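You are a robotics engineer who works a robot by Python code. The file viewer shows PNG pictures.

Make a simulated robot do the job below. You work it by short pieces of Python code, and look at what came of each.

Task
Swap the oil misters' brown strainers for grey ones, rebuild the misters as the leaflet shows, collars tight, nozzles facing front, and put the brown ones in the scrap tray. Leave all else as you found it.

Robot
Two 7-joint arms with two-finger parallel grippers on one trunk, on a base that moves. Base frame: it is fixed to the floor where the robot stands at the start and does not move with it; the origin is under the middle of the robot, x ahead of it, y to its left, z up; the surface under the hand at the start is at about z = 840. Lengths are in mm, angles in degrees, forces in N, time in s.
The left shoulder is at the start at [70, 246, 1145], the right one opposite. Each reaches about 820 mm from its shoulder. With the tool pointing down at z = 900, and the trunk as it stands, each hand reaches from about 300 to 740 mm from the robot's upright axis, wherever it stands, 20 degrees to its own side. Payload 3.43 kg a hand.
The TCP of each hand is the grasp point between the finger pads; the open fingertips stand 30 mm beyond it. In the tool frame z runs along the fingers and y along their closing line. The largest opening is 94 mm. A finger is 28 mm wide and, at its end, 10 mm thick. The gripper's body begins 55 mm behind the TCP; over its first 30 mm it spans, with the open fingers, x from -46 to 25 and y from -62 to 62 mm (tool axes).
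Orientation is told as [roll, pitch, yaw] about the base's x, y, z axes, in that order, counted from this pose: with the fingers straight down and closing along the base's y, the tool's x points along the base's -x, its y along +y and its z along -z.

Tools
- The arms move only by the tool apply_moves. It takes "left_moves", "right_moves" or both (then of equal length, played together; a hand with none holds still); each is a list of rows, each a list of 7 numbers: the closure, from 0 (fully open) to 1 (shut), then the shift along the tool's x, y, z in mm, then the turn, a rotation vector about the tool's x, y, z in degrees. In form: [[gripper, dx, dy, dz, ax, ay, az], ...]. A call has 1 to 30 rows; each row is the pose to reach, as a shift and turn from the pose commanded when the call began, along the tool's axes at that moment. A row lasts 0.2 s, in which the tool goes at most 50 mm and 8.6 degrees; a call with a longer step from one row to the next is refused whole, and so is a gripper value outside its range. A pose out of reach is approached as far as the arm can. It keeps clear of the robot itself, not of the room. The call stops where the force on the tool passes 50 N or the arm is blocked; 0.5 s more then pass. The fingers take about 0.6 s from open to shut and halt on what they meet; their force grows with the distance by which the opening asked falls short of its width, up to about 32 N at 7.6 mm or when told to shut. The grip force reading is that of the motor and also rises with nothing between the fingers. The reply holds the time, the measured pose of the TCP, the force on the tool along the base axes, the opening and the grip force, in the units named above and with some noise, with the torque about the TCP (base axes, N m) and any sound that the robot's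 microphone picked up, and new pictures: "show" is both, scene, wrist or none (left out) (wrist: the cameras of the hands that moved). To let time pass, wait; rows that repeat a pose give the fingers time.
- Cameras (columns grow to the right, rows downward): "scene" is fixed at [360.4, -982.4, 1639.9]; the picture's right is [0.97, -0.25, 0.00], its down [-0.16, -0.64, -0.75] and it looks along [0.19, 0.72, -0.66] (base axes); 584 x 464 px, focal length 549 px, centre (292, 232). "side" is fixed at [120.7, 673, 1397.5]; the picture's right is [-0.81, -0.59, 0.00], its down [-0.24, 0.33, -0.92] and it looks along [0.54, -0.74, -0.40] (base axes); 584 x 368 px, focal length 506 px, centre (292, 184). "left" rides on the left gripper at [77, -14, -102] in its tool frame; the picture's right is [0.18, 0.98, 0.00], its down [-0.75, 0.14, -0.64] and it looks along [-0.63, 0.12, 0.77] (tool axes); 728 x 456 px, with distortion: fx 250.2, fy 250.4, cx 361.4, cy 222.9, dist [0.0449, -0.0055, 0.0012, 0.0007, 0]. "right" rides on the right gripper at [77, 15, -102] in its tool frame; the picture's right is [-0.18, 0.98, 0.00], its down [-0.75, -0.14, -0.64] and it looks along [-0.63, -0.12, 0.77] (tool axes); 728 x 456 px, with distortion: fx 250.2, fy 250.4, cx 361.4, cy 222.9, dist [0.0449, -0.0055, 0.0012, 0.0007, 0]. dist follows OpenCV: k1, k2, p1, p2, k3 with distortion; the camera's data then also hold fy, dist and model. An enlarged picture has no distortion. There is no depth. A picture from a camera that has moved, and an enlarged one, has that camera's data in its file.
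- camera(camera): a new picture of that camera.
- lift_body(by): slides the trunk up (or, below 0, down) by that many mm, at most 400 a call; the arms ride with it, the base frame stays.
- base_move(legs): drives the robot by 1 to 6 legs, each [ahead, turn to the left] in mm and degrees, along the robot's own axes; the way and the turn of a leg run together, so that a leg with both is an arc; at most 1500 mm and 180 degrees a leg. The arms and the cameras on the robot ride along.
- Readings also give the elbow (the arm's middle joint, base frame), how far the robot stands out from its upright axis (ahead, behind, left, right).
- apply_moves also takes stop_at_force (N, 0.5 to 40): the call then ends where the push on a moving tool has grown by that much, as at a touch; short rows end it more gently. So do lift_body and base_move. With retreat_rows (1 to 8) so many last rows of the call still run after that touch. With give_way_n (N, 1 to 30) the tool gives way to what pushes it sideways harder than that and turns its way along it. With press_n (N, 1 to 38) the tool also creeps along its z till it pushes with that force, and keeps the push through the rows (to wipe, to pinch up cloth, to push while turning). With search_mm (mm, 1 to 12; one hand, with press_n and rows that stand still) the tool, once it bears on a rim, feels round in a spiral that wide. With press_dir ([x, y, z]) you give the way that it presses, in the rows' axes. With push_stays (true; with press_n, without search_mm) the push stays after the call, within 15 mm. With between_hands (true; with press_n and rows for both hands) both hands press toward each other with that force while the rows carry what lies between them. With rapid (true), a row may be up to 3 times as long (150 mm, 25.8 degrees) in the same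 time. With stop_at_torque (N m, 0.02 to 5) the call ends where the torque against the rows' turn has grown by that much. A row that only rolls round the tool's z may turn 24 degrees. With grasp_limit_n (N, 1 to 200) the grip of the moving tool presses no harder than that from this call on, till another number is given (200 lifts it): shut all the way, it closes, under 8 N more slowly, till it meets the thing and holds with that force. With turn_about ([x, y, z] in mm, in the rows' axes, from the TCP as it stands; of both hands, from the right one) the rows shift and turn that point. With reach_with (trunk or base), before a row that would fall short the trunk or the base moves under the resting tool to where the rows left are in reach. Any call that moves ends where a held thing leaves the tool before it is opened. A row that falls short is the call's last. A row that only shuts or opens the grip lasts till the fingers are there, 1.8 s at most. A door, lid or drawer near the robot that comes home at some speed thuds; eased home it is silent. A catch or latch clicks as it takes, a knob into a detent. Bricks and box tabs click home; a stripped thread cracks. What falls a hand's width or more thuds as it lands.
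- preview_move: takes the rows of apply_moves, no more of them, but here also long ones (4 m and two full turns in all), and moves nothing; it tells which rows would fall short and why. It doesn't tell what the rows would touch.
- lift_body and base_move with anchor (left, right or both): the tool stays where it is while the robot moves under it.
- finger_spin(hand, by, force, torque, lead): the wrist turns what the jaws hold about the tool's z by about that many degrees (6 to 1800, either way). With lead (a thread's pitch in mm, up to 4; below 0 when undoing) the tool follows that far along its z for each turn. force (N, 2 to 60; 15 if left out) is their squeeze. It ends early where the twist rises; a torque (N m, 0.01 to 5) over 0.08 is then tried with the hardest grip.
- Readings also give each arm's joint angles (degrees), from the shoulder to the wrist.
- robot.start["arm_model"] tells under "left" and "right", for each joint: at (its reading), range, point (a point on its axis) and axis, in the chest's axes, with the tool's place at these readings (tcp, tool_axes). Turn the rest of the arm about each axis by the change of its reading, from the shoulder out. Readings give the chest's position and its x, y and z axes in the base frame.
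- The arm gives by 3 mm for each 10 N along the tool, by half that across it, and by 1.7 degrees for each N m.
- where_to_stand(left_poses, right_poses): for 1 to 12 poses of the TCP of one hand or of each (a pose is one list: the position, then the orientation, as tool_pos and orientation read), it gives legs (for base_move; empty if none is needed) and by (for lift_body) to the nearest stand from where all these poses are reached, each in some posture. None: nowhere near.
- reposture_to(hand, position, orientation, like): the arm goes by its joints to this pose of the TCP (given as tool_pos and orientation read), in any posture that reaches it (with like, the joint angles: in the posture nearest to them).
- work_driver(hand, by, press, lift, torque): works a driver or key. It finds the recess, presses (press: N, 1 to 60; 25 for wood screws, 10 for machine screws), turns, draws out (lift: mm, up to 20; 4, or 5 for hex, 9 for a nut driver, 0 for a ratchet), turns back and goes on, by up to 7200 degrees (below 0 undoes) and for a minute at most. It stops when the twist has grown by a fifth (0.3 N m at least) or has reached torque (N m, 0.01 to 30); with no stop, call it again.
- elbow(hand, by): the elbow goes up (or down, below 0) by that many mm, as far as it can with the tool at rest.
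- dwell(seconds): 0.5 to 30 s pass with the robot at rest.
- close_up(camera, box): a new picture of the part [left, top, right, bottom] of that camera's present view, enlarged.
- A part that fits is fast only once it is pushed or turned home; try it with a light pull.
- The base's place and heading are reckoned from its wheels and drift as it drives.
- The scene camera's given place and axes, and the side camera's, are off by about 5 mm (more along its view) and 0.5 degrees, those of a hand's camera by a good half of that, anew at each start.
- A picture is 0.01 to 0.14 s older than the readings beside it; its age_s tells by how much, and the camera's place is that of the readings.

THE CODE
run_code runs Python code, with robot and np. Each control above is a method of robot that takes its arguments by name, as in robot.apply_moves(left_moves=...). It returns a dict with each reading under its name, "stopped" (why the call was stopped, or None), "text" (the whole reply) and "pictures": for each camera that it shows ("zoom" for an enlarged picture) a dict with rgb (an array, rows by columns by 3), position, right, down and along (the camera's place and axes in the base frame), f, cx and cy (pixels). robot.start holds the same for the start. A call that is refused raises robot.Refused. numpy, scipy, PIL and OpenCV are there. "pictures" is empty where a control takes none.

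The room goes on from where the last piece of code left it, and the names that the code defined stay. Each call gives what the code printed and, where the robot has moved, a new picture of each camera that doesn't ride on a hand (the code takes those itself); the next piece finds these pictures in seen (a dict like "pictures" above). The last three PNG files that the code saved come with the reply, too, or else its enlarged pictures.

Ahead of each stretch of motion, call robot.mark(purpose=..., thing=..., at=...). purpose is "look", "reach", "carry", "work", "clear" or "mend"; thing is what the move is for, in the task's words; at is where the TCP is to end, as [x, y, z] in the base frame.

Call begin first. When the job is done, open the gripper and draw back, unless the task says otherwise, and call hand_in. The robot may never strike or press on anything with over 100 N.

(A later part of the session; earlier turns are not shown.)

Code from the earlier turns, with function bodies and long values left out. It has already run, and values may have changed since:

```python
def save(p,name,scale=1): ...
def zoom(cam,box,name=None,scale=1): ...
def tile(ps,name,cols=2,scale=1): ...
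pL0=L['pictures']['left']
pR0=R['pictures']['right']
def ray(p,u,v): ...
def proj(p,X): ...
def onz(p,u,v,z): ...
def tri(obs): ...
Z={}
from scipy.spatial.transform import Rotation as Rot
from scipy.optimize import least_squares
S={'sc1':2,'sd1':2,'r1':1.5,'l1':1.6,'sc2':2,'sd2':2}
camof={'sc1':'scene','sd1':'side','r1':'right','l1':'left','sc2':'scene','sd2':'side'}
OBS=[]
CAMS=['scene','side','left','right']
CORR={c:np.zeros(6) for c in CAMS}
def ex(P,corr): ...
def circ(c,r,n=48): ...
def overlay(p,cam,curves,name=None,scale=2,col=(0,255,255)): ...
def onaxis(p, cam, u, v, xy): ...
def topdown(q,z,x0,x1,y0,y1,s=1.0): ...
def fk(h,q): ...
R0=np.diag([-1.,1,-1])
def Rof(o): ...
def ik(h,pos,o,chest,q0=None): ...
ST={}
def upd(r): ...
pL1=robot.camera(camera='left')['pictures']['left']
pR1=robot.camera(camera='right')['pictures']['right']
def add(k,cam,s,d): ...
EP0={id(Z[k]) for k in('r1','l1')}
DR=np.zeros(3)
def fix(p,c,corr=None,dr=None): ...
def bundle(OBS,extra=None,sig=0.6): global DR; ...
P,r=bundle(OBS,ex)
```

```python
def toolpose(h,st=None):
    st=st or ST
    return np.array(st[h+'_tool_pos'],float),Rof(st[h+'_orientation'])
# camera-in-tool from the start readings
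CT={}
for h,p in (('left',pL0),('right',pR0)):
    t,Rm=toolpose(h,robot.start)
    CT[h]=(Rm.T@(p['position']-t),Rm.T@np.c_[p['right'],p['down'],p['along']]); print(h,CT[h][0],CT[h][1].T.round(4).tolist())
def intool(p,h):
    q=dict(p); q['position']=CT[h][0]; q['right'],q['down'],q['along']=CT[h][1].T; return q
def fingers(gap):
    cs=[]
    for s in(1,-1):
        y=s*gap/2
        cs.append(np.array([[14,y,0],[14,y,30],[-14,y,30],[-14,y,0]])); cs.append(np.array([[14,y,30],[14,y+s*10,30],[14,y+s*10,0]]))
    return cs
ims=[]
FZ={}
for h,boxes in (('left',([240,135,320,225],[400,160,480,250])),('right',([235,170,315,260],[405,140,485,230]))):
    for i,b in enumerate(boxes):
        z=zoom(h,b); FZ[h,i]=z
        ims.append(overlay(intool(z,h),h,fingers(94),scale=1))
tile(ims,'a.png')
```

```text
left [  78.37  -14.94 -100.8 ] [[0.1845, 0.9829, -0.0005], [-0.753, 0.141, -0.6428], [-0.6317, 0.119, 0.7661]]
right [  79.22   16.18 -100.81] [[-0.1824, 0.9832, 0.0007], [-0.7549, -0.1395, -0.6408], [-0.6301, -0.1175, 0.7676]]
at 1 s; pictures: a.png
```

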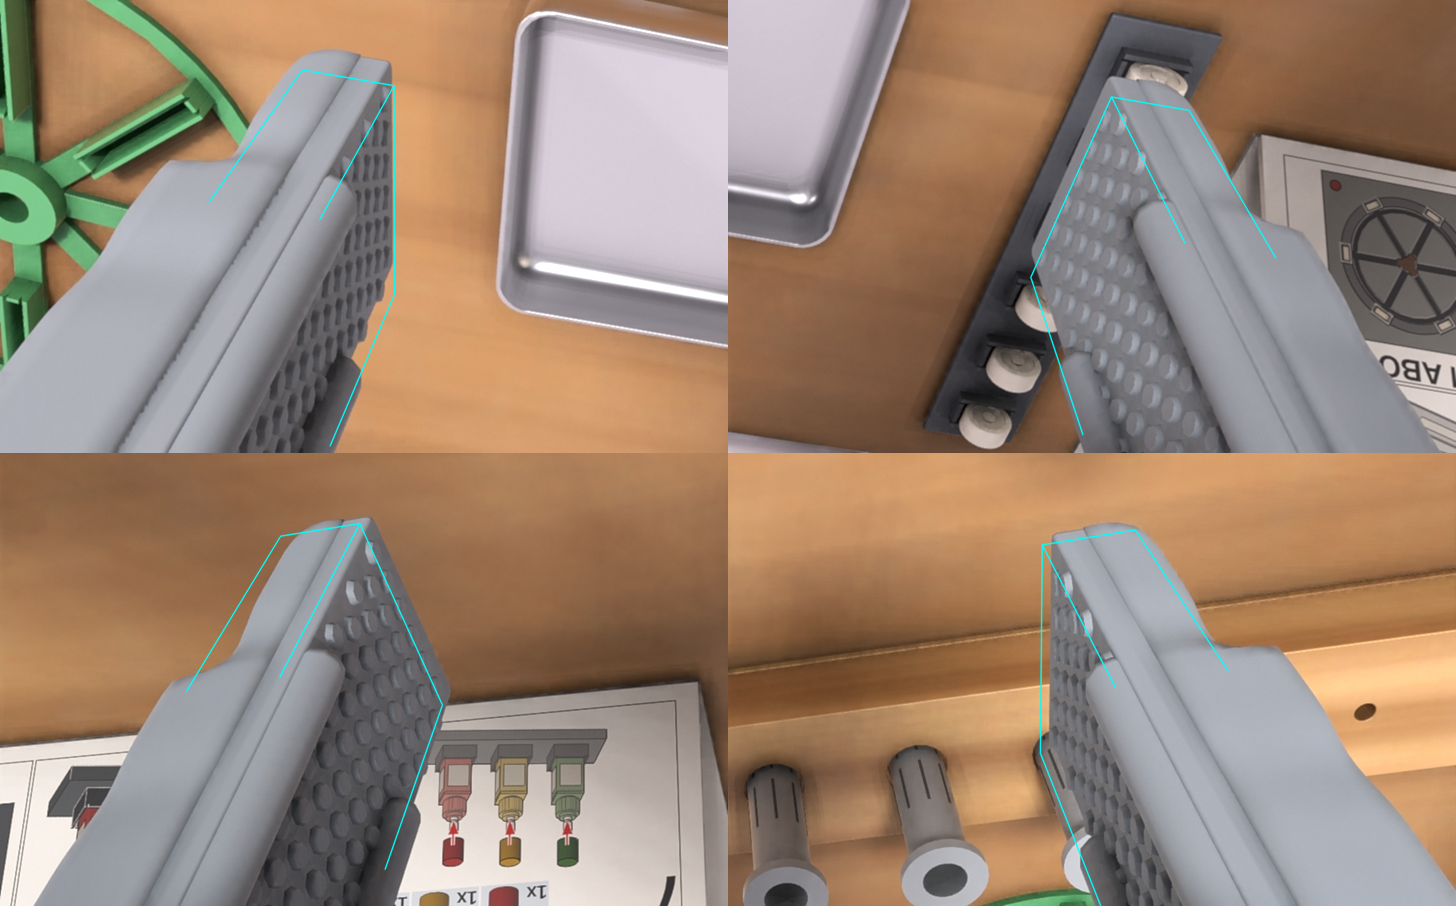

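```python
FO=[('left',0,[14,-47,30],(391,61)),('left',0,[-14,-47,30],(391,270)),('left',1,[14,47,30],(383,78)),('left',1,[-14,47,30],(303,251)),
    ('right',0,[14,-47,30],(372,63)),('right',0,[-14,-47,30],(452,238)),('right',1,[14,47,30],(324,81)),('right',1,[-14,47,30],(322,288))]
FT={k:intool(v,k[0]) for k,v in FZ.items()}
def ex2(PP,corr):
    r=ex(PP,corr)
    for h,i,X,uv in FO: r+=list((proj(fix(FT[h,i],h,corr),X)[0]-uv)/3.0)
    for a,b,d in (('h0','h1',50),('h1','h2',50),('g_nl','y_nl',95),('y_nl','r_nl',95),('g_fr','y_fr',95),('y_fr','r_fr',95)):
        r.append((np.linalg.norm(PP[a]-PP[b])-d)/0.3)
    return r
P,r=bundle(OBS,ex2)
for k,v in P.items(): print(k,v)
print(CORR,DR,np.abs(r).max(), r.std())
for h,i,X,uv in FO: print(h,i,proj(fix(FT[h,i],h),X)[0]-uv)
res={}
for n,p,c,u,v in OBS:
    k=[a for a in Z if Z[a] is p][0]; res.setdefault(k,[]).append(proj(fix(p,c),P[n])[0]-[u,v])
for k in res: print(k,np.mean(res[k],0),np.std(res[k],0))
```

```text
capG [ 513.95  108.98 1009.02]
capR [ 510.36  -81.65 1008.97]
capY [ 511.86   13.32 1009.16]
g_fl [480.21 130.14 857.01]
g_fr [479.79  89.65 856.84]
g_nl [467.86 129.84 857.03]
g_nr [467.03  89.59 856.77]
h0 [692.42  68.14 874.89]
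h1 [691.42  18.02 874.85]
h2 [690.3  -31.98 874.88]
k_fl [720.3   92.59 874.59]
k_nl [665.05  93.13 874.71]
k_nr [ 658.64 -206.83  874.84]
r_fl [476.99 -60.68 856.95]
r_fr [ 476.04 -100.93  856.84]
r_nl [464.27 -60.53 856.99]
r_nr [ 463.26 -100.76  856.91]
s0 [689.61 -82.22 934.17]
s1 [ 688.57 -132.5   934.14]
s2 [ 687.58 -182.72  934.17]
y_fl [478.62  34.97 857.  ]
y_fr [477.83  -5.68 856.95]
y_nl [465.93  34.69 857.06]
y_nr [465.09  -5.69 857.09]
{'scene': array([ 2.04,  9.35, -2.18, -0.2 , -0.17,  0.34]), 'side': array([-6.19,  0.31,  2.71, -0.18,  0.42, -0.24]), 'left': array([-0.35,  4.04, -4.22,  0.6 , -0.19, -0.03]), 'right': array([-0.13, -0.59, -1.51,  0.33,  0.33, -0.29])} [-0.8  -0.11  0.06] 2.928909170466909 0.8379279147339288
left 0 [1.22 0.15]
left 0 [2.26 2.26]
left 1 [-0.21 -3.9 ]
left 1 [-0.69  6.15]
right 0 [-1.51 -3.13]
right 0 [0.02 3.72]
right 1 [-0.43 -1.34]
right 1 [-1.25  0.67]
sc1 [-0.04 -0.09] [0.45 0.33]
sd1 [-0.08 -0.1 ] [0.62 0.46]
r1 [-0.18 -0.44] [0.47 0.46]
l1 [0.07 0.55] [0.42 0.67]
sd2 [0.02 0.15] [0.3  0.21]
sc2 [-0.    0.14] [0.24 0.21]
r2 [0.14 0.31] [0.37 0.45]
l2 [-0.24 -0.51] [0.66 0.38]
at 1 s; pictures: none, as the robot has not moved
```

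```python
CMD={h:toolpose(h) for h in('left','right')}
GR={'left':0.0,'right':0.0}
def G(gap): return float(np.clip(1-gap/94.,0,1))
def plan(h,wps,v=40,acc=14,blend=25,hold=0):
    """wps: list of (pos, [r,p,y] or None, closure or None). Returns absolute rows."""
    p0,Rm0=CMD[h]; pts=[np.array(p0)]; Rs=[Rot.from_matrix(Rm0)]; gs=[GR[h]]
    for w in wps:
        w=list(w)+[None]*(3-len(w))
        pts.append(np.array(w[0],float) if w[0] is not None else pts[-1])
        Rs.append(Rot.from_matrix(Rof(w[1])) if w[1] is not None else Rs[-1]); gs.append(gs[-1] if w[2] is None else w[2])
    rv=[np.zeros(3)]
    for Rk in Rs[1:]:
        a=(Rk*Rs[0].inv()).as_rotvec(); n=np.linalg.norm(a)
        if n>1e-6:
            b=a*(1-2*np.pi/n)
            if np.linalg.norm(b-rv[-1])<np.linalg.norm(a-rv[-1]): a=b
        rv.append(a)
    K=np.c_[np.array(pts),np.degrees(np.array(rv))*5.2,np.array(gs)]
    dist=lambda a,b:max(np.linalg.norm((a-b)[:3]),np.linalg.norm((a-b)[3:6]),1e-6)
    path=[K[0]]
    for i in range(1,len(K)-1):
        d0=dist(K[i],K[i-1]); d1=dist(K[i+1],K[i]); b=blend[i-1] if hasattr(blend,'__len__') else blend
        A=K[i]+(K[i-1]-K[i])*min(b/d0,.5); B=K[i]+(K[i+1]-K[i])*min(b/d1,.5)
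        for t in np.linspace(0,1,12): path.append((1-t)**2*A+2*t*(1-t)*K[i]+t*t*B)
    path.append(K[-1]); path=np.array(path)
    s=np.r_[0,np.cumsum([dist(a,b) for a,b in zip(path[:-1],path[1:])])]; Ltot=s[-1]
    n=1
    while True:
        st=np.minimum(v,np.minimum(acc*(np.arange(n)+.6),acc*.8*(np.arange(n)[::-1]+.5)))
        if st.sum()>=Ltot: break
        n+=1
    ss=np.cumsum(st)*Ltot/st.sum()
    Q=np.array([np.interp(ss,s,path[:,j]) for j in range(7)]).T
    out=[(q[:3],(Rot.from_rotvec(np.radians(q[3:6]/5.2))*Rs[0]).as_matrix(),float(np.clip(q[6],0,1))) for q in Q]
    return out+[out[-1]]*hold
def rel(h,rows):
    p0,Rm0=CMD[h]
    return [[float(g),*map(float,Rm0.T@(p-p0)),*map(float,np.degrees(Rot.from_matrix(Rm0.T@Rm).as_rotvec()))] for p,Rm,g in rows]
def brief(r,hs):
    s='t=%.1f '%r['time_s']
    for h in hs:
        s+='%s pos %s ori %s F %s T %s gap %.1f gf %.1f | cmd-meas %s'%(h,np.array(r[h+'_tool_pos']),np.array(r[h+'_orientation']),np.array(r[h+'_force']),np.array(r[h+'_ft_torque']),r[h+'_finger_gap'],r[h+'_finger_force'],CMD[h][0]-r[h+'_tool_pos'])+'\n'
    known=('time_s','left_','right_','trunk travel','robot x','stands out','chest ')
    ex_=[l for l in r['text'].split('\n') if not l.startswith(known) or 'mean' in l]
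    print(s.rstrip(),'| stopped:',r['stopped'],'|',ex_)
def run(rows,quiet=False,**kw):
    """rows: dict hand -> absolute rows"""
    n=max(len(v) for v in rows.values())
    rows={h:v+[v[-1]]*(n-len(v)) for h,v in rows.items()}
    for i in range(0,n,30):
        part={h:v[i:i+30] for h,v in rows.items()}
        r=upd(robot.apply_moves(**{h+'_moves':rel(h,v) for h,v in part.items()},**kw))
        for h,v in part.items():
            GR[h]=v[-1][2]
            CMD[h]=toolpose(h) if (r['stopped'] or 'press_n' in kw or 'give_way_n' in kw) else (v[-1][0].copy(),v[-1][1].copy())
        if r['stopped']: break
    if not quiet: brief(r,rows.keys())
    return r
def go(h,wps,v=40,acc=14,blend=25,hold=0,**kw): return run({h:plan(h,wps,v,acc,blend,hold)},**kw)
def grip(h,g,n=1,**kw): return run({h:[(CMD[h][0],CMD[h][1],g)]*n},**kw)
def cam(h,name=None,scale=1.5):
    p=robot.camera(camera=h)['pictures'][h]
    if name: save(p,name,scale)
    return p
def zat(c,X,w,name=None,scale=1):
    p=robot.camera(camera=c)['pictures'][c]; u,v=proj(fix(p,c),X)[0]; H,W=p['rgb'].shape[:2]; hh=w*H/W
    l=float(np.clip(u-w/2,0,W-w)); t=float(np.clip(v-hh/2,0,H-hh))
    return zoom(c,[l,t,l+w,t+hh],name,scale)
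robot.mark(purpose='reach',thing='red cap',at=[510.5,-81.6,1015])
r=go('right',[([510.5,-81.6,1085],[0,0,0],G(62)),([510.5,-81.6,1055],)])
Z['r3']=zoom('right',[230,0,630,250],'a.png',2)
print(ST['chest position'],ST['chest axes'],ST['right_joint angles'])
```

```text
t=3.3 right pos [ 513.   -82.  1052.6] ori [0.  0.1 0. ] F [ 0.3 -0.1  1.1] T [ 0.01  0.   -0.04] gap 62.0 gf 0.1 | cmd-meas [-2.5  0.4  2.4] | stopped: None | ["right joints allow a turn about the tool's z of: [120.0, -330.0]"]
[124.9, 0.9, 1144.5] [[1.0, -0.0006, -0.0002], [0.0006, 1.0, 0.0], [0.0002, 0.0, 1.0]] [145.7, 27.1, 51.8, 118.4, -24.9, -78.8, 87.2]
at 3 s; pictures: scene, side, a.png
```

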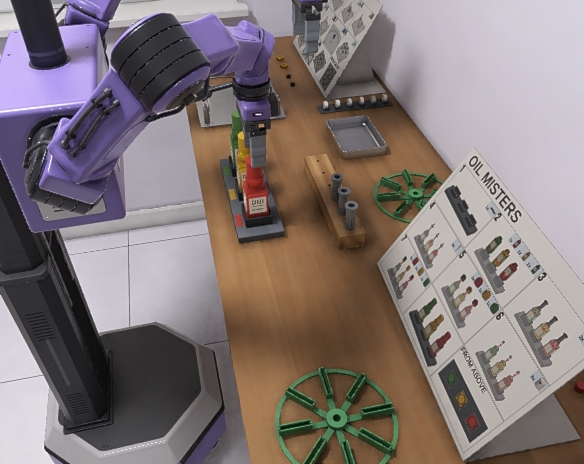

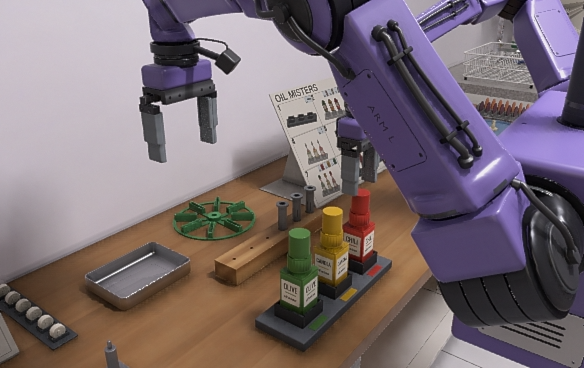

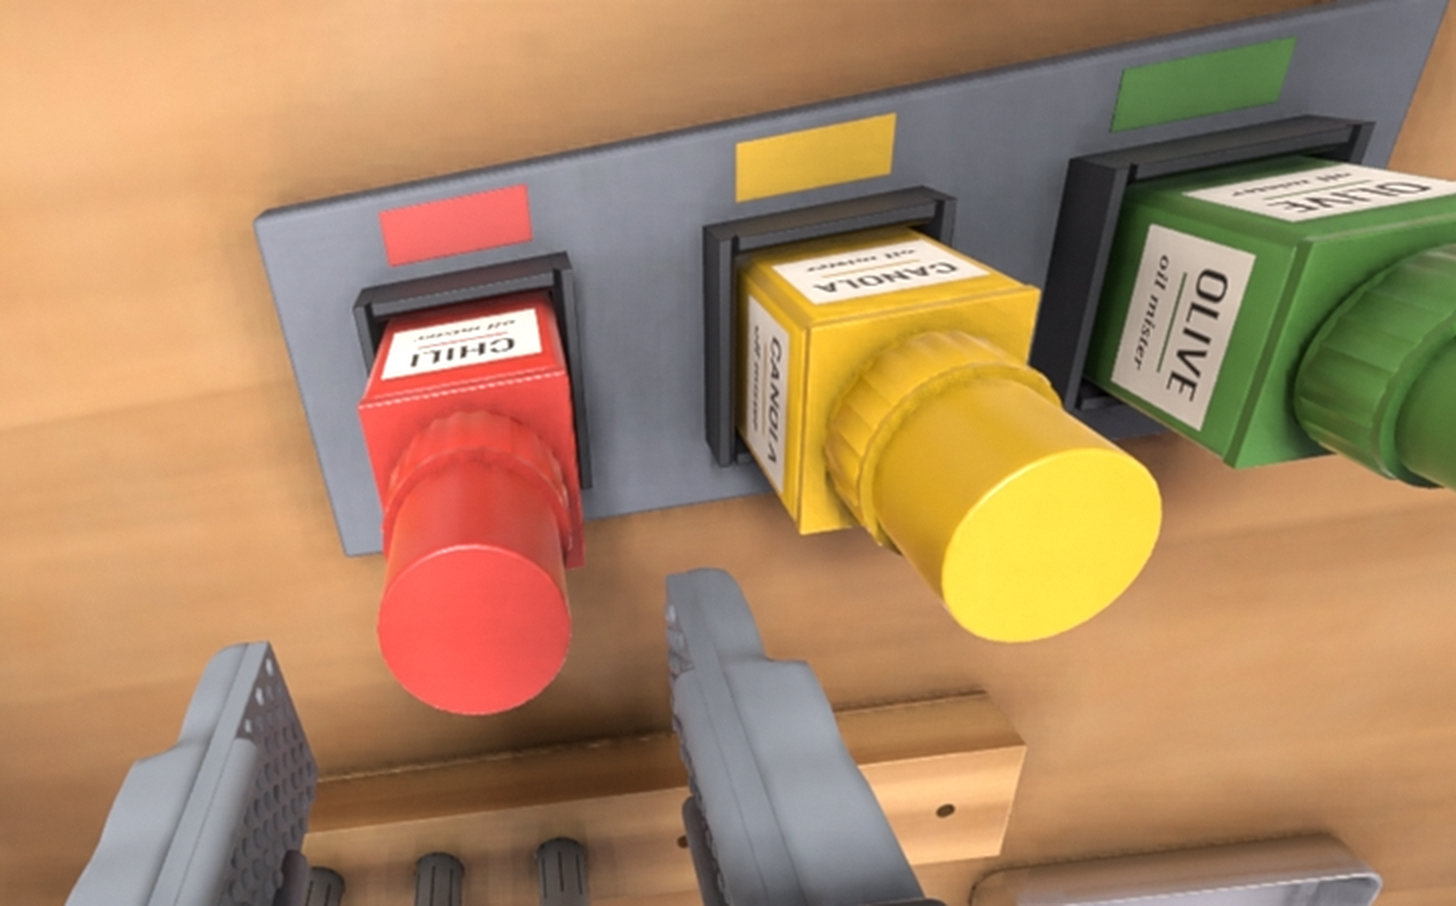

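```python
from scipy.ndimage import map_coordinates, gaussian_filter
CMD['right']=toolpose('right'); CMD['left']=toolpose('left')
def fitcirc(p,c,C,r,arc=(0,360),w=6,freer=True,it=3,show=False):
    """fit a horizontal circle at height C[2] to edges; returns centre, radius, rms"""
    q=fix(p,c); im=gaussian_filter(p['rgb'].astype(float),(0.8,0.8,0)); C=np.array(C,float)
    arcs=arc if hasattr(arc[0],'__len__') else [arc]
    a=np.radians(np.concatenate([np.arange(a0,a1,5.) for a0,a1 in arcs]))
    for k in range(it):
        X=np.c_[C[0]+r*np.cos(a),C[1]+r*np.sin(a),np.full(len(a),C[2])]
        X2=np.c_[C[0]+r*np.cos(a+.01),C[1]+r*np.sin(a+.01),np.full(len(a),C[2])]
        uv=proj(q,X); t=proj(q,X2)-uv; t/=np.linalg.norm(t,axis=1)[:,None]; n=np.c_[-t[:,1],t[:,0]]
        ww=w if k==0 else max(2.5,w/(1+k)); s=np.arange(-ww,ww+.01,.25)
        pts=uv[:,None]+s[None,:,None]*n[:,None]
        val=np.stack([map_coordinates(im[...,ch],[pts[...,1]-.5,pts[...,0]-.5],order=1,mode='nearest') for ch in range(3)],-1)
        g=np.linalg.norm(np.gradient(val,axis=1),axis=2); j=g.argmax(1); E=pts[np.arange(len(a)),j]
        ok=(j>0)&(j<len(s)-1)&(g.max(1)>0.5)
        W=np.array([onz(q,u,v,C[2])[:2] for u,v in E[ok]])
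        if freer:
            f=least_squares(lambda x:np.linalg.norm(W-x[:2],axis=1)-x[2],[*C[:2],r],loss='cauchy',f_scale=.2); C[:2]=f.x[:2]; r=f.x[2]
        else:
            f=least_squares(lambda x:np.linalg.norm(W-x[:2],axis=1)-r,C[:2],loss='cauchy',f_scale=.2); C[:2]=f.x
    return C,round(float(r),2),round(float(np.median(np.abs(f.fun))),2)
OBS=[o for o in OBS if o[1] is not Z['r2'] and o[1] is not Z['l2'] and not o[0].startswith('cap')]
add('r3','right',2,{'r_nr':(379,212),'r_nl':(526,184),'r_fl':(531,239),'r_fr':(391,266),'y_nr':(736,143),'y_nl':(896,112),'y_fl':(892,173),'y_fr':(737,203),
 'g_nr':(1124,69),'g_nl':(1296,37),'g_fl':(1279,100),'g_fr':(1110,133),'h0':(945,810),'k_nl':(1025,745),'k_fl':(1000,855)})
seedc={('sc1','capG'):(452,83),('sd1','capG'):(480,217),('r1','capG'):(977,507),('l1','capG'):(808,177),('sc1','capY'):(495.5,218),('sd1','capY'):(616,128),('r1','capY'):(627,548),('l1','capY'):(388,76),('sc1','capR'):(546,370),('sd1','capR'):(730,51),('r3','capR'):(474,631),('r3','capY'):(1050,545)}
S['r3']=2; camof['r3']='right'
for (k,n),(u,v) in seedc.items():
    q=fix(Z[k],camof[k]); C,rr,e=fitcirc(Z[k],camof[k],onz(q,u/S[k],v/S[k],1009),16.7,w=4)
    uv=proj(q,C)[0]; OBS.append((n,Z[k],camof[k],*uv)); print(k,n,C,rr,e,uv*S[k])
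P,r=bundle(OBS,ex2)
for k in ('capG','capY','capR','h0','h1','h2','s0','s1','s2','y_nl'): print(k,P[k])
print(CORR,DR,np.abs(r).max(), r.std())
def resid():
    res={}
    for n,p,c,u,v in OBS:
        k=[a for a in Z if Z[a] is p][0]; res.setdefault(k,[]).append(proj(fix(p,c),P[n])[0]-[u,v])
    for k in res: print(k,np.mean(res[k],0),np.std(res[k],0))
resid()
```

```text
sc1 capG [ 514.23  108.56 1009.  ] 16.77 0.2 [451.63  82.57]
sd1 capG [ 514.19  108.31 1009.  ] 16.67 0.18 [480.54 217.2 ]
r1 capG [ 515.39  109.55 1009.  ] 16.82 0.09 [976.62 510.46]
l1 capG [ 514.9  109.2 1009. ] 16.6 0.09 [808.04 182.75]
sc1 capY [ 512.27   13.42 1009.  ] 16.81 0.15 [495.29 218.01]
sd1 capY [ 512.26   13.14 1009.  ] 16.77 0.21 [616.02 127.07]
r1 capY [ 513.6    13.96 1009.  ] 16.79 0.07 [626.45 551.38]
l1 capY [ 512.76   13.64 1009.  ] 16.78 0.06 [391.48  81.18]
sc1 capR [ 510.17  -81.95 1009.  ] 16.7 0.17 [544.13 370.92]
sd1 capR [ 510.32  -82.11 1009.  ] 16.64 0.25 [731.14  50.53]
r3 capR [ 512.46  -82.54 1009.  ] 16.8 0.08 [474.35 635.18]
r3 capY [ 514.15   13.66 1009.  ] 16.86 0.06 [1049.3   552.02]
capG [ 515.66  108.03 1010.01]
capY [ 513.71   12.85 1009.99]
capR [ 511.76  -82.42 1010.09]
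h0 [693.84  67.09 876.8 ]
h1 [692.96  17.04 876.83]
h2 [691.74 -32.99 876.86]
s0 [690.74 -83.05 936.1 ]
s1 [ 689.82 -133.12  936.13]
s2 [ 688.85 -183.01  936.1 ]
y_nl [467.62  33.62 857.89]
{'scene': array([ 4.67,  6.65, -1.08, -0.25, -0.17,  0.06]), 'side': array([-6.32,  1.14,  4.21, -0.03,  0.33, -0.17]), 'left': array([-0.34,  2.96, -4.69,  0.19, -0.14, -0.38]), 'right': array([-0.14, -1.96, -1.41, -0.12,  0.32, -0.21])} [-1.39  0.19 -0.09] 3.053327062016346 0.6626029558579801
sc1 [-0. -0.] [0.26 0.28]
sd1 [ 0.   -0.05] [0.61 0.4 ]
r1 [-0.04 -0.02] [0.62 0.29]
l1 [-0.04  0.07] [0.39 0.46]
sc2 [-0.02  0.03] [0.29 0.29]
sd2 [0.02 0.01] [0.22 0.15]
r3 [ 0.02 -0.02] [0.24 0.34]
at 3 s; pictures: none, as the robot has not moved
```

```python
AX={'R':np.array([511.8,-82.4]),'Y':np.array([513.7,12.8]),'G':np.array([515.6,108.0])}
robot.mark(purpose='reach',thing='red cap',at=[*AX['R'],1018])
go('right',[([*AX['R'],1018],[0,0,0],G(46))])
grip('right',1.0)
Z['r4']=zoom('right',[230,0,630,250])
robot.mark(purpose='work',thing='red cap',at=[*AX['R'],1027])
go('right',[([*AX['R'],1027],)],v=3,stop_at_force=25)
Z['r5']=zoom('right',[230,0,630,250])
tile([Z['r4'],Z['r5'],zat('scene',[*AX['R'],950],110),zat('side',[*AX['R'],950],180)],'a.png')
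```

```text
t=4.9 right pos [ 512.7  -80.5 1018.2] ori [0.  0.1 0. ] F [-0.2  0.3  0.2] T [-0.03  0.    0.02] gap 46.4 gf 0.0 | cmd-meas [-0.9 -1.9 -0.2] | stopped: None | ["right joints allow a turn about the tool's z of: [130.0, -320.0]"]
t=5.5 right pos [ 513.1  -80.3 1018. ] ori [0.  0.1 0. ] F [-0.5 -0.2  0. ] T [0.01 0.   0.  ] gap 32.7 gf 32.2 | cmd-meas [-1.3 -2.1  0. ] | stopped: None | ['left_mean force: [0.22, 0.17, 0.33]', 'right_mean force: [0.0, -0.22, 0.08]', "right joints allow a turn about the tool's z of: [130.0, -320.0]"]
t=6.6 right pos [ 511.4  -81.1 1026.4] ori [0.  0.2 0. ] F [ 0.2 -0.4 -0.9] T [-0.05  0.04  0.02] gap 32.7 gf 31.9 | cmd-meas [ 0.4 -1.3  0.6] | stopped: None | ["right joints allow a turn about the tool's z of: [130.0, -320.0]"]
at 7 s; pictures: scene, side, a.png
```

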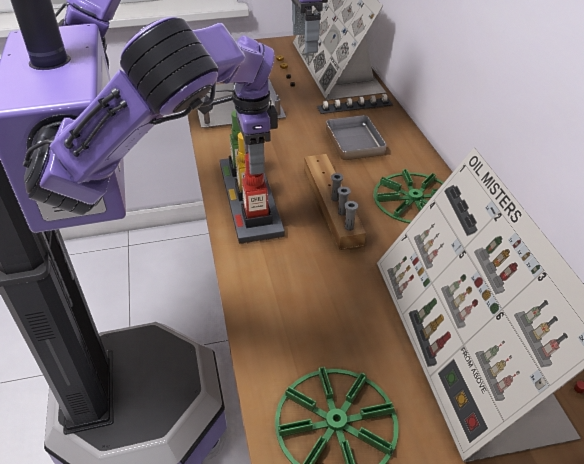

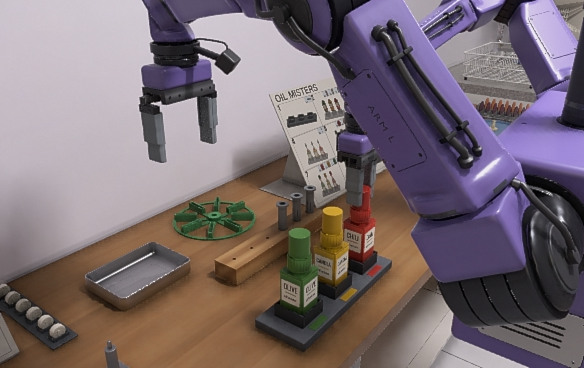

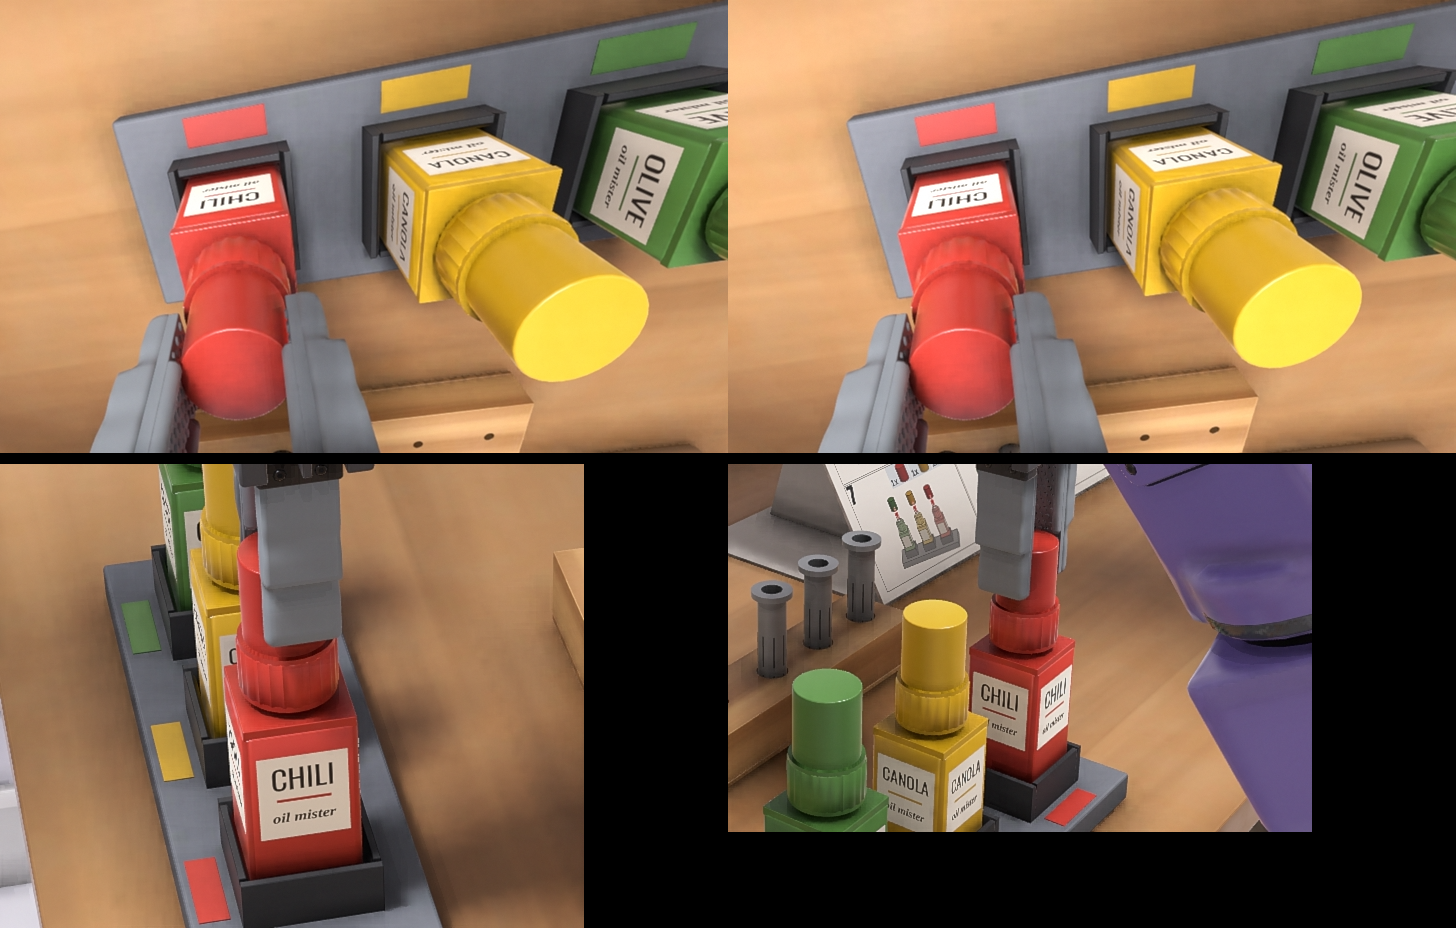

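```python
def preview(h,wps):
    rows=[(np.array(w[0],float),Rof(w[1]),w[2] if len(w)>2 else GR[h]) for w in wps]
    r=robot.preview_move(**{h+'_moves':rel(h,rows)}); return r
def holdpose(k,pitch,back=0,tipz=908,tipdx=0):
    zt=Rof([0,pitch,-1])[:,2]
    return np.array([AX[k][0]+tipdx-back,AX[k][1],tipz])-30*zt,[0,pitch,-1]
for pitch in(-50,-60,-70):
    wps=[([470,150,1060],[0,pitch/2,0]),holdpose('G',pitch,45),holdpose('R',pitch,45),holdpose('R',pitch,0)]
    print(pitch,[w[0] for w in wps]); print(preview('left',wps)['text'])
    for k in 'GYR':
        for b in(45,0):
            p,o=holdpose(k,pitch,b); qq,e=ik('left',p,o,np.array([125,1,1145.])); print('  ',k,b,qq.round(0),round(e,1),fk('left',qq)[2][3]+[125,1,1145])
sc=cam('scene'); qs=fix(sc,'scene')
zoom('scene',[0,0,300,240],'a.png',2)
for u,v in[(123,216),(36,231),(111,90)]:
    o,d=ray(qs,u,v); print([o+d*(y-o[1])/d[1] for y in(-150,-177)])
```

```text
-50 [[470, 150, 1060], array([447.62, 108.4 , 927.28]), array([443.82, -82.  , 927.28]), array([488.82, -82.  , 927.28])]
left hand would fall short: row 1, 2, 3 (row 1: joint 1, 4 at its end (1 is at the shoulder); short by 19.0 mm and 2.0 degrees; another posture of the arm reaches the last pose; with reach_with the robot looks for a place from which the rows are in reach)
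   G 45 [  59.   31.   83.  141. -102. -161.  169.] 56.3 [ 417.81  371.48 1005.26]
   G 0 [ 125.   10.   45.  141. -106.  -92.  169.] 35.4 [ 442.05  278.55 1295.45]
   Y 45 [157. -20.  60. 138. -87. -59. 169.] 22.6 [ 310.7   124.34 1382.03]
   Y 0 [ 109.   10.   60.  136. -100. -110.  169.] 0.0 [ 473.33  270.75 1226.29]
   R 45 [131. -20.  65. 122. -82. -88. 169.] 11.8 [ 401.19  123.1  1308.45]
   R 0 [132. -20.  60. 119. -88. -83. 168.] 0.0 [ 400.68  124.31 1310.01]
-60 [[470, 150, 1060], array([444.62, 108.45, 923.  ]), array([440.82, -81.95, 923.  ]), array([485.82, -81.95, 923.  ])]
left hand would fall short: row 1, 2, 3, 4 (row 1: joint 1, 4 at its end (1 is at the shoulder); short by 30.0 mm and 4.0 degrees; another posture of the arm reaches the last pose; with reach_with the robot looks for a place from which the rows are in reach)
   G 45 [  46.   33.   78.  141. -134. -161.  162.] 49.8 [378.15 380.17 962.26]
   G 0 [  83.   31.   60.  141. -121. -138.  169.] 34.0 [ 452.49  374.58 1099.19]
   Y 45 [154. -20.  61. 137. -85. -69. 169.] 49.6 [ 325.23  124.09 1374.22]
   Y 0 [  76.   19.   71.  136. -113. -145.  169.] 0.0 [ 466.36  316.04 1066.03]
   R 45 [126. -20.  65. 121. -85. -97. 169.] 38.8 [ 414.26  123.21 1290.52]
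   R 0 [  69.    1.   77.  118. -108. -151.  169.] 0.0 [ 463.13  224.83 1034.6 ]
-70 [[470, 150, 1060], array([442.41, 108.49, 918.26]), array([438.61, -81.91, 918.26]), array([483.61, -81.91, 918.26])]
left hand would fall short: row 1, 2, 3, 4 (row 1: joint 1, 4 at its end (1 is at the shoulder); short by 40.0 mm and 5.0 degrees; another posture of the arm reaches the last pose; with reach_with the robot looks for a place from which the rows are in reach)
   G 45 [  53.   35.   64.  141. -146. -160.  169.] 34.8 [390.64 389.74 983.66]
   G 0 [  74.   34.   58.  141. -139. -145.  169.] 22.3 [ 433.1   390.62 1059.16]
   Y 45 [  47.   21.   75.  136. -141. -161.  160.] 0.0 [393.48 323.19 946.42]
   Y 0 [  66.   20.   69.  134. -127. -154.  169.] 0.0 [ 448.36  318.6  1021.26]
   R 45 [ 119.  -20.   63.  120.  -89. -107.  169.] 64.2 [ 430.8   123.53 1262.12]
   R 0 [  62.    1.   75.  117. -121. -158.  169.] 0.0 [ 446.36  225.35 1000.35]
[array([ 247.54, -150.  ,  974.33]), array([ 251.18, -177.  ,  995.62])]
[array([  92.38, -150.  ,  971.52]), array([ 101.02, -177.  ,  992.9 ])]
[array([ 280.38, -150.  , 1226.78]), array([ 282.96, -177.  , 1239.94])]
at 7 s; pictures: scene, side, a.png
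```

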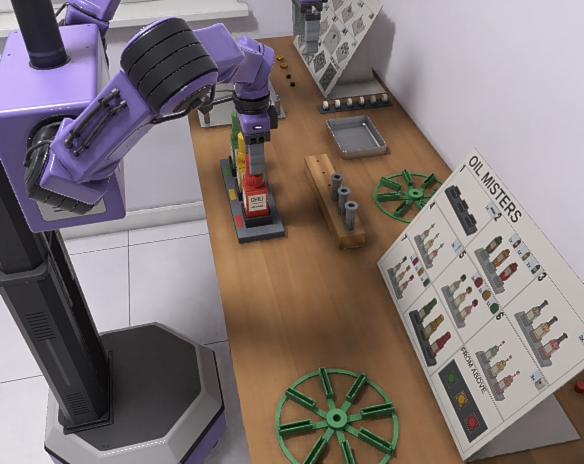

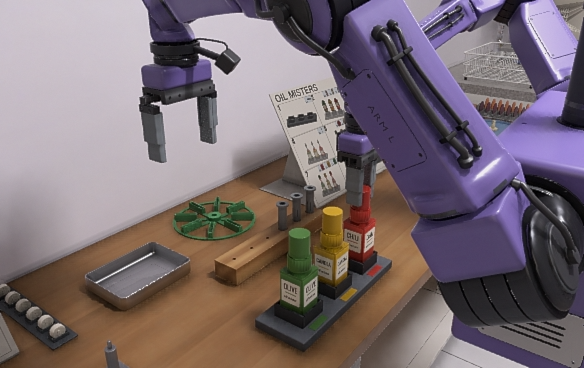

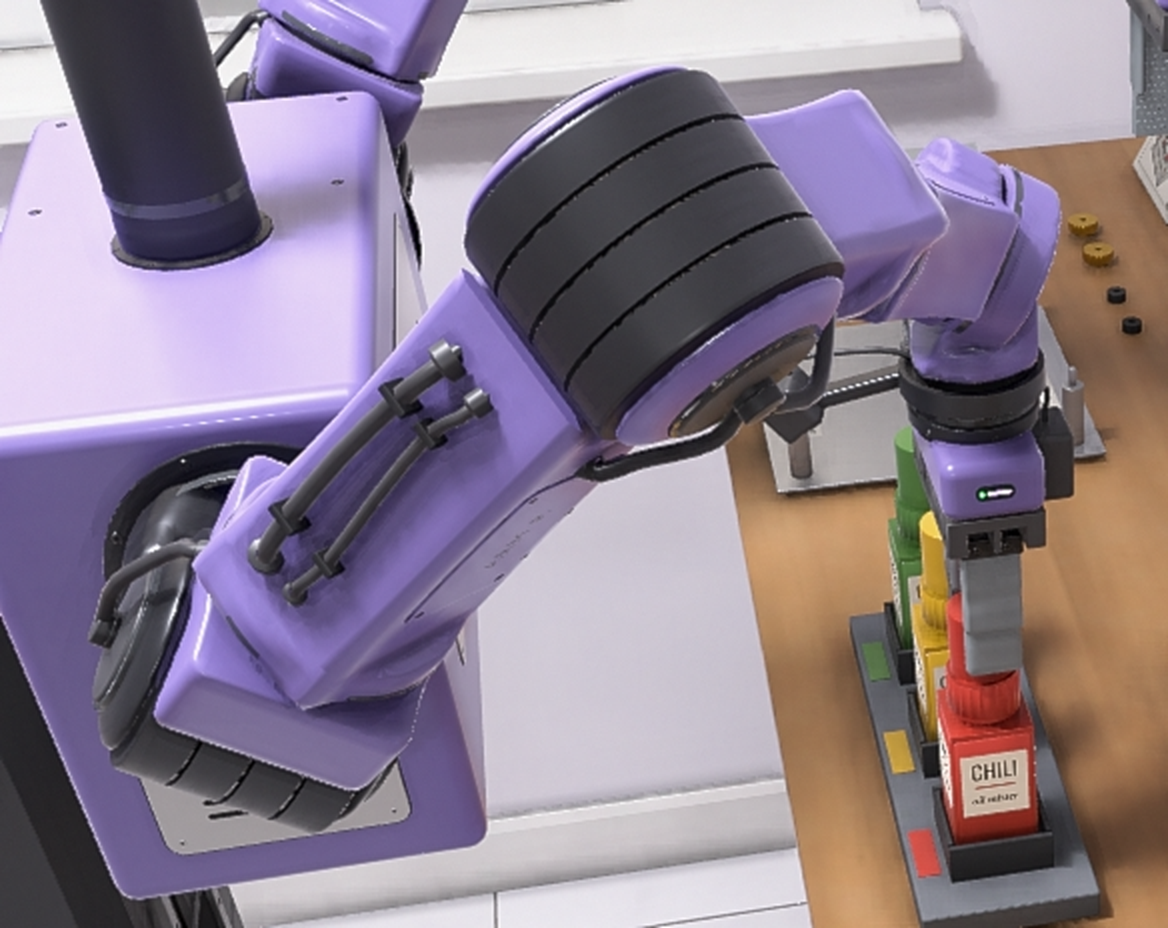

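```python
def hp(k,psi,al,up,back=0,z=960,past=12):
    o=[0,al,180-psi] if up else [0,-al,-psi]
    zt=Rof(o)[:,2]
    return np.array([*AX[k],z])+(past-30-back)*zt,o
def ikpath(h,wps,chest,q0=None,n=6):
    q=np.array(ST[h+'_joint angles'] if q0 is None else q0,float); p0,Rm0=toolpose(h); p0=p0+[0,0,chest[2]-1145]; out=[]
    for p,o in wps:
        R1=Rof(o); rv=Rot.from_matrix(R1@Rm0.T).as_rotvec(); worst=0
        for t in np.linspace(0,1,n+1)[1:]:
            Rt=Rot.from_rotvec(rv*t).as_matrix()@Rm0
            q,e=ik(h,p0+(p-p0)*t,Rot.from_matrix(Rt@R0.T).as_euler('xyz',degrees=True),chest,q); worst=max(worst,e)
        out.append((q.round(0),round(worst,1),(fk(h,q)[2][3]+chest).round(0))); p0,Rm0=p,R1
    return out
for cz in(1145,1245):
  for psi,al,up in((30,70,0),(150,75,1),(150,75,0),(145,65,0)):
    wps=[hp('R',psi,al,up,45),hp('R',psi,al,up),hp('Y',psi,al,up,45),hp('Y',psi,al,up),hp('G',psi,al,up,45),hp('G',psi,al,up)]
    print(cz,psi,al,up)
    for o in ikpath('left',wps,np.array([125,1,cz],float)): print('    ',*o)
    if cz==1145: print(preview('left',wps)['text'])
```

```text
1145 30 70 0
     [ 121.   -1.   57.  141. -127. -105.  169.] 16.5 [ 452.  218. 1278.]
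     [ 120.   -1.   53.  135. -134.  -95.  165.] 2.9 [ 454.  218. 1274.]
     [  93.   21.   51.  141. -151. -119.  156.] 71.9 [ 475.  327. 1141.]
     [ 114.   16.   43.  141. -151.  -98.  161.] 66.0 [ 464.  306. 1239.]
     [  99.   25.   31.  141. -161. -125.  169.] 114.0 [ 464.  356. 1164.]
     [ 116.   20.   28.  141. -161. -102.  169.] 108.4 [ 456.  332. 1242.]
left hand would fall short: row 1, 3, 4, 5, 6 (row 1: joint 4 at its end (1 is at the shoulder); short by 80.0 mm and 16.0 degrees; the last pose is in reach with the trunk moved by 100.0 mm; with reach_with the robot looks for a place from which the rows are in reach)
1145 150 75 1
     [ 101.   -3.   40.   55.   63. -122.   97.] 0.0 [ 482.  215. 1180.]
     [ 105.   -4.   38.   65.   60. -111.   88.] 0.0 [ 479.  209. 1197.]
     [ 107.    9.   35.   66.   61. -126.   93.] 0.0 [ 478.  276. 1204.]
     [ 110.    8.   33.   77.   57. -115.   83.] 0.0 [ 475.  271. 1220.]
     [ 109.   19.   30.   70.   61. -135.   93.] 0.0 [ 466.  327. 1213.]
     [ 113.   19.   28.   81.   54. -122.   82.] 0.0 [ 462.  326. 1230.]
every row is in reach
1145 150 75 0
     [  85.    8.   75.   55.   28. -120.  -67.] 0.0 [ 484.  258. 1114.]
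     [  85.   10.   74.   65.   22. -108.  -73.] 0.0 [ 483.  267. 1112.]
     [  88.   23.   72.   66.   30. -126.  -68.] 0.0 [ 472.  332. 1125.]
     [  87.   25.   73.   77.   22. -113.  -73.] 0.0 [ 468.  344. 1121.]
     [  90.   34.   69.   70.   36. -137.  -65.] 0.0 [ 451.  386. 1135.]
     [  89.   38.   70.   81.   25. -124.  -71.] 0.0 [ 441.  402. 1130.]
every row is in reach
1145 145 65 0
     [  92.   15.   73.   69.   15. -103.  -72.] 0.0 [ 482.  292. 1146.]
     [ 91.  14.  73.  76.  10. -94. -75.] 0.0 [ 483.  291. 1140.]
     [  94.   29.   71.   78.   17. -109.  -72.] 0.0 [ 462.  362. 1155.]
     [ 93.  29.  71.  85.  11. -99. -76.] 0.0 [ 461.  365. 1148.]
     [  96.   40.   68.   81.   20. -120.  -72.] 0.0 [ 433.  414. 1161.]
     [  95.   42.   68.   89.   13. -110.  -75.] 0.0 [ 427.  423. 1153.]
every row is in reach
1245 30 70 0
     [  98.   -1.   45.  132. -144. -113.  169.] 0.0 [ 484.  221. 1263.]
     [  99.   -4.   44.  124. -147. -103.  167.] 0.0 [ 482.  206. 1269.]
     [  99.   15.   32.  141. -161. -113.  169.] 10.3 [ 479.  305. 1262.]
     [ 102.   11.   33.  135. -161. -103.  169.] 4.7 [ 481.  286. 1283.]
     [  97.   22.   24.  141. -161. -119.  169.] 58.9 [ 469.  346. 1252.]
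     [ 107.   19.   24.  141. -161. -106.  169.] 54.5 [ 469.  328. 1299.]
1245 150 75 1
     [  84.   -7.   39.   38.   58. -125.   95.] 0.0 [ 476.  192. 1194.]
     [  88.   -8.   37.   51.   54. -112.   84.] 0.0 [ 479.  192. 1213.]
     [  91.    5.   35.   53.   56. -125.   87.] 0.0 [ 485.  256. 1226.]
     [  94.    5.   33.   64.   51. -113.   78.] 0.0 [ 486.  255. 1242.]
     [  94.   15.   31.   57.   55. -133.   85.] 0.0 [ 479.  308. 1238.]
     [  97.   15.   28.   69.   48. -118.   75.] 0.0 [ 479.  309. 1255.]
1245 150 75 0
     [  74.   -0.   73.   38.   26. -126.  -73.] 0.0 [ 470.  218. 1156.]
     [  74.    3.   72.   51.   18. -112.  -80.] 0.0 [ 471.  234. 1155.]
     [  77.   16.   71.   53.   25. -127.  -76.] 0.0 [ 471.  300. 1170.]
     [  76.   19.   71.   64.   17. -114.  -81.] 0.0 [ 467.  315. 1167.]
     [  79.   27.   68.   57.   29. -137.  -75.] 0.0 [ 457.  355. 1181.]
     [  78.   31.   69.   69.   19. -123.  -81.] 0.0 [ 448.  374. 1178.]
1245 145 65 0
     [  81.   10.   71.   60.    9. -102.  -80.] 0.0 [ 480.  271. 1191.]
     [ 80.  10.  70.  66.   5. -93. -83.] 0.0 [ 478.  269. 1183.]
     [  83.   24.   69.   70.   10. -106.  -82.] 0.0 [ 467.  342. 1203.]
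     [ 82.  25.  69.  76.   4. -97. -85.] 0.0 [ 465.  344. 1195.]
     [  85.   36.   66.   72.   12. -115.  -83.] 0.0 [ 444.  395. 1213.]
     [  83.   37.   66.   80.    6. -105.  -86.] 0.0 [ 438.  401. 1205.]
at 7 s; pictures: scene, side
```

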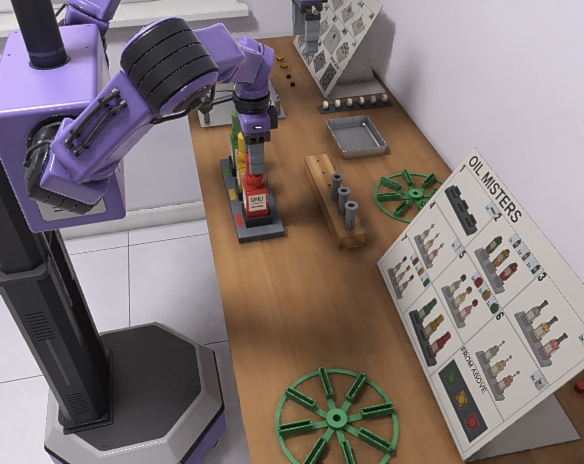

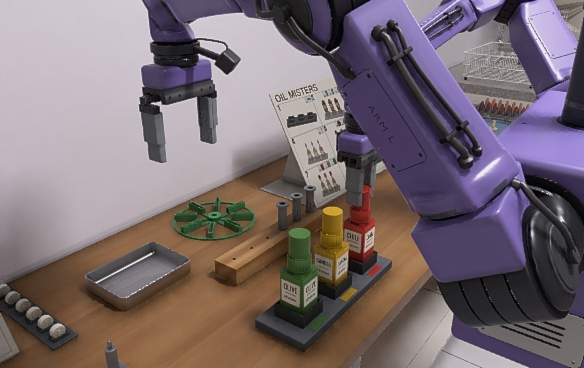

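```python
PSI,AL=155,75
def H(k,back=0,z=963): return hp(k,PSI,AL,1,back,z)
wl=[([625,0,1050],[0,52,20],G(58)),(*H('R',42),G(58))]
print(preview('left',wl+[H('R')])['text'])
robot.mark(purpose='reach',thing='red collar (to hold the bottle)',at=H('R')[0].tolist())
rl=plan('left',wl,blend=50); rr=plan('right',[([*AX['R'],1018],)],v=3)
print(len(rl),len(rr))
run({'left':rl,'right':rr})
Z['l3']=zoom('left',[150,0,600,280],'a.png',2)
print(ST['left_joint angles'],ST['left_elbow'],ST['chest position'])
```

```text
every row is in reach
14 3
t=9.8 left pos [562.4 -58.1 979.1] ori [ 0.1 74.9 25.1] F [0.8 0.3 0.1] T [0.01 0.02 0.03] gap 57.8 gf 0.1 | cmd-meas [ 1.93  0.19 -0.57]
right pos [ 511.   -81.1 1018.8] ori [0. 0. 0.] F [0.7 0.9 1.3] T [ 0.01 -0.09 -0.01] gap 32.7 gf 31.9 | cmd-meas [ 0.8 -1.3 -0.8] | stopped: None | ["left joints allow a turn about the tool's z of: [330.0, -70.0]", "right joints allow a turn about the tool's z of: [130.0, -320.0]"]
[100.0, -7.2, 38.2, 49.1, 69.1, -132.0, 102.4] [478.6, 192.2, 1171.4] [124.9, 0.8, 1144.6]
at 10 s; pictures: scene, side, a.png
```

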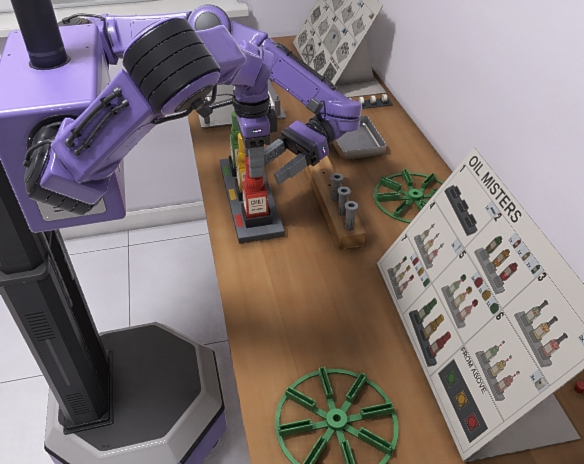

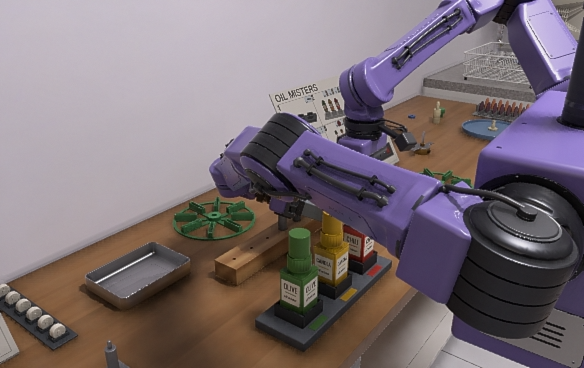

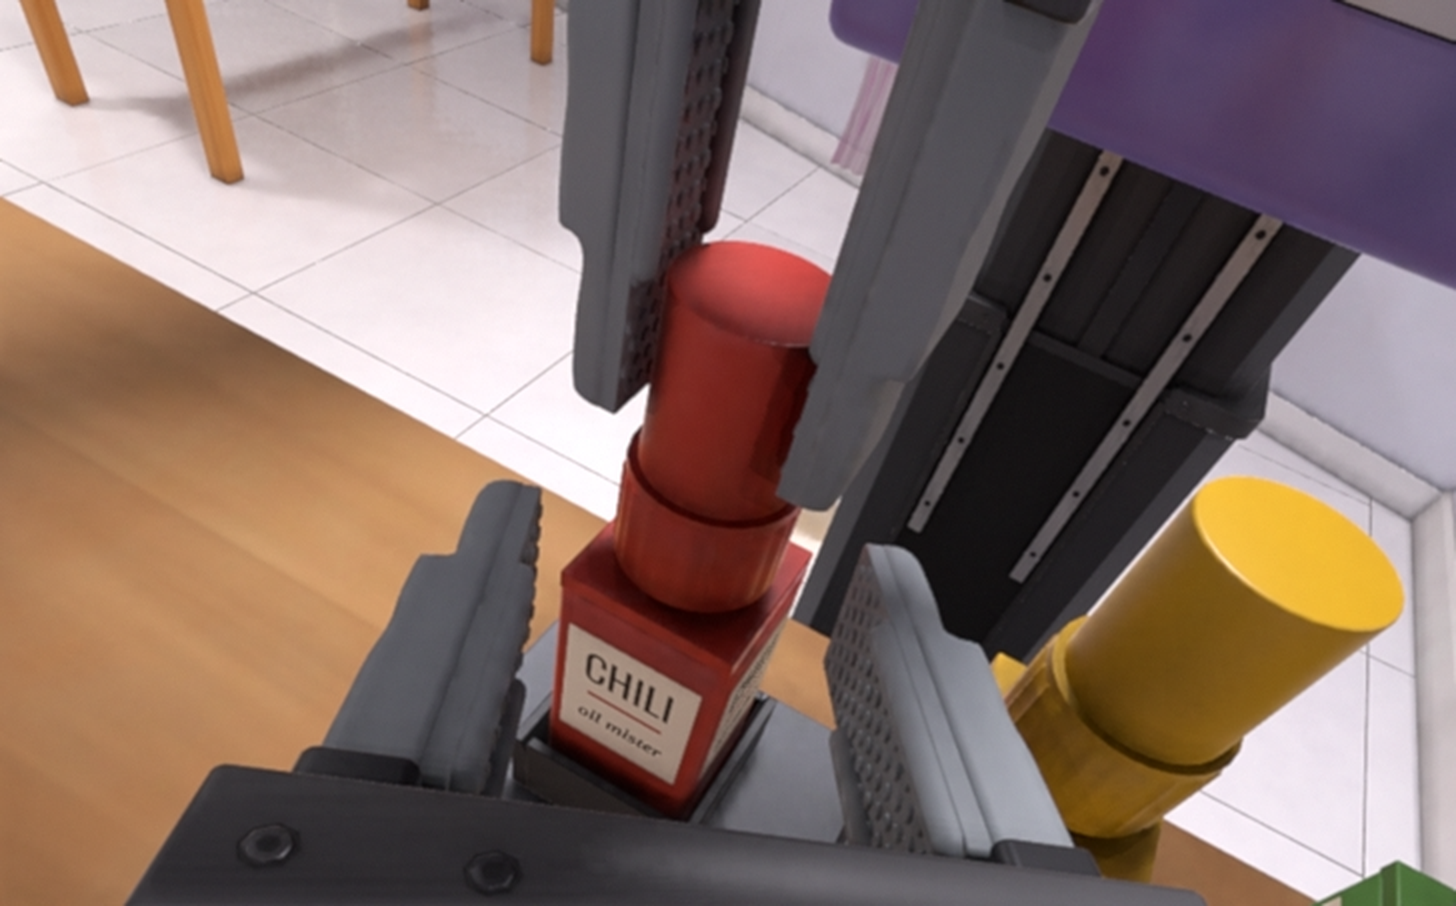

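```python
C,rr,e=fitcirc(Z['l3'],'left',[*AX['Y'],1010],16.8,w=10); print(C,rr,e)
cv=[circ([*AX['R'],973],19.2),circ([*AX['R'],950],19.2),circ([*AX['R'],1010],16.8),circ([*AX['Y'],1010],16.8),circ([*AX['Y'],973],19.2)]
sq=lambda c,z,a=22:np.array([[c[0]+a*i,c[1]+a*j,z] for i,j in((1,1),(1,-1),(-1,-1),(-1,1),(1,1))])
cv.append(sq(AX['R'],944))
overlay(Z['l3'],'left',cv,'a.png')
zat('scene',[570,-60,980],130,'b.png',2)
```

```text
[ 508.14   13.28 1010.  ] 16.68 0.09
at 10 s; pictures: a.png, b.png
```

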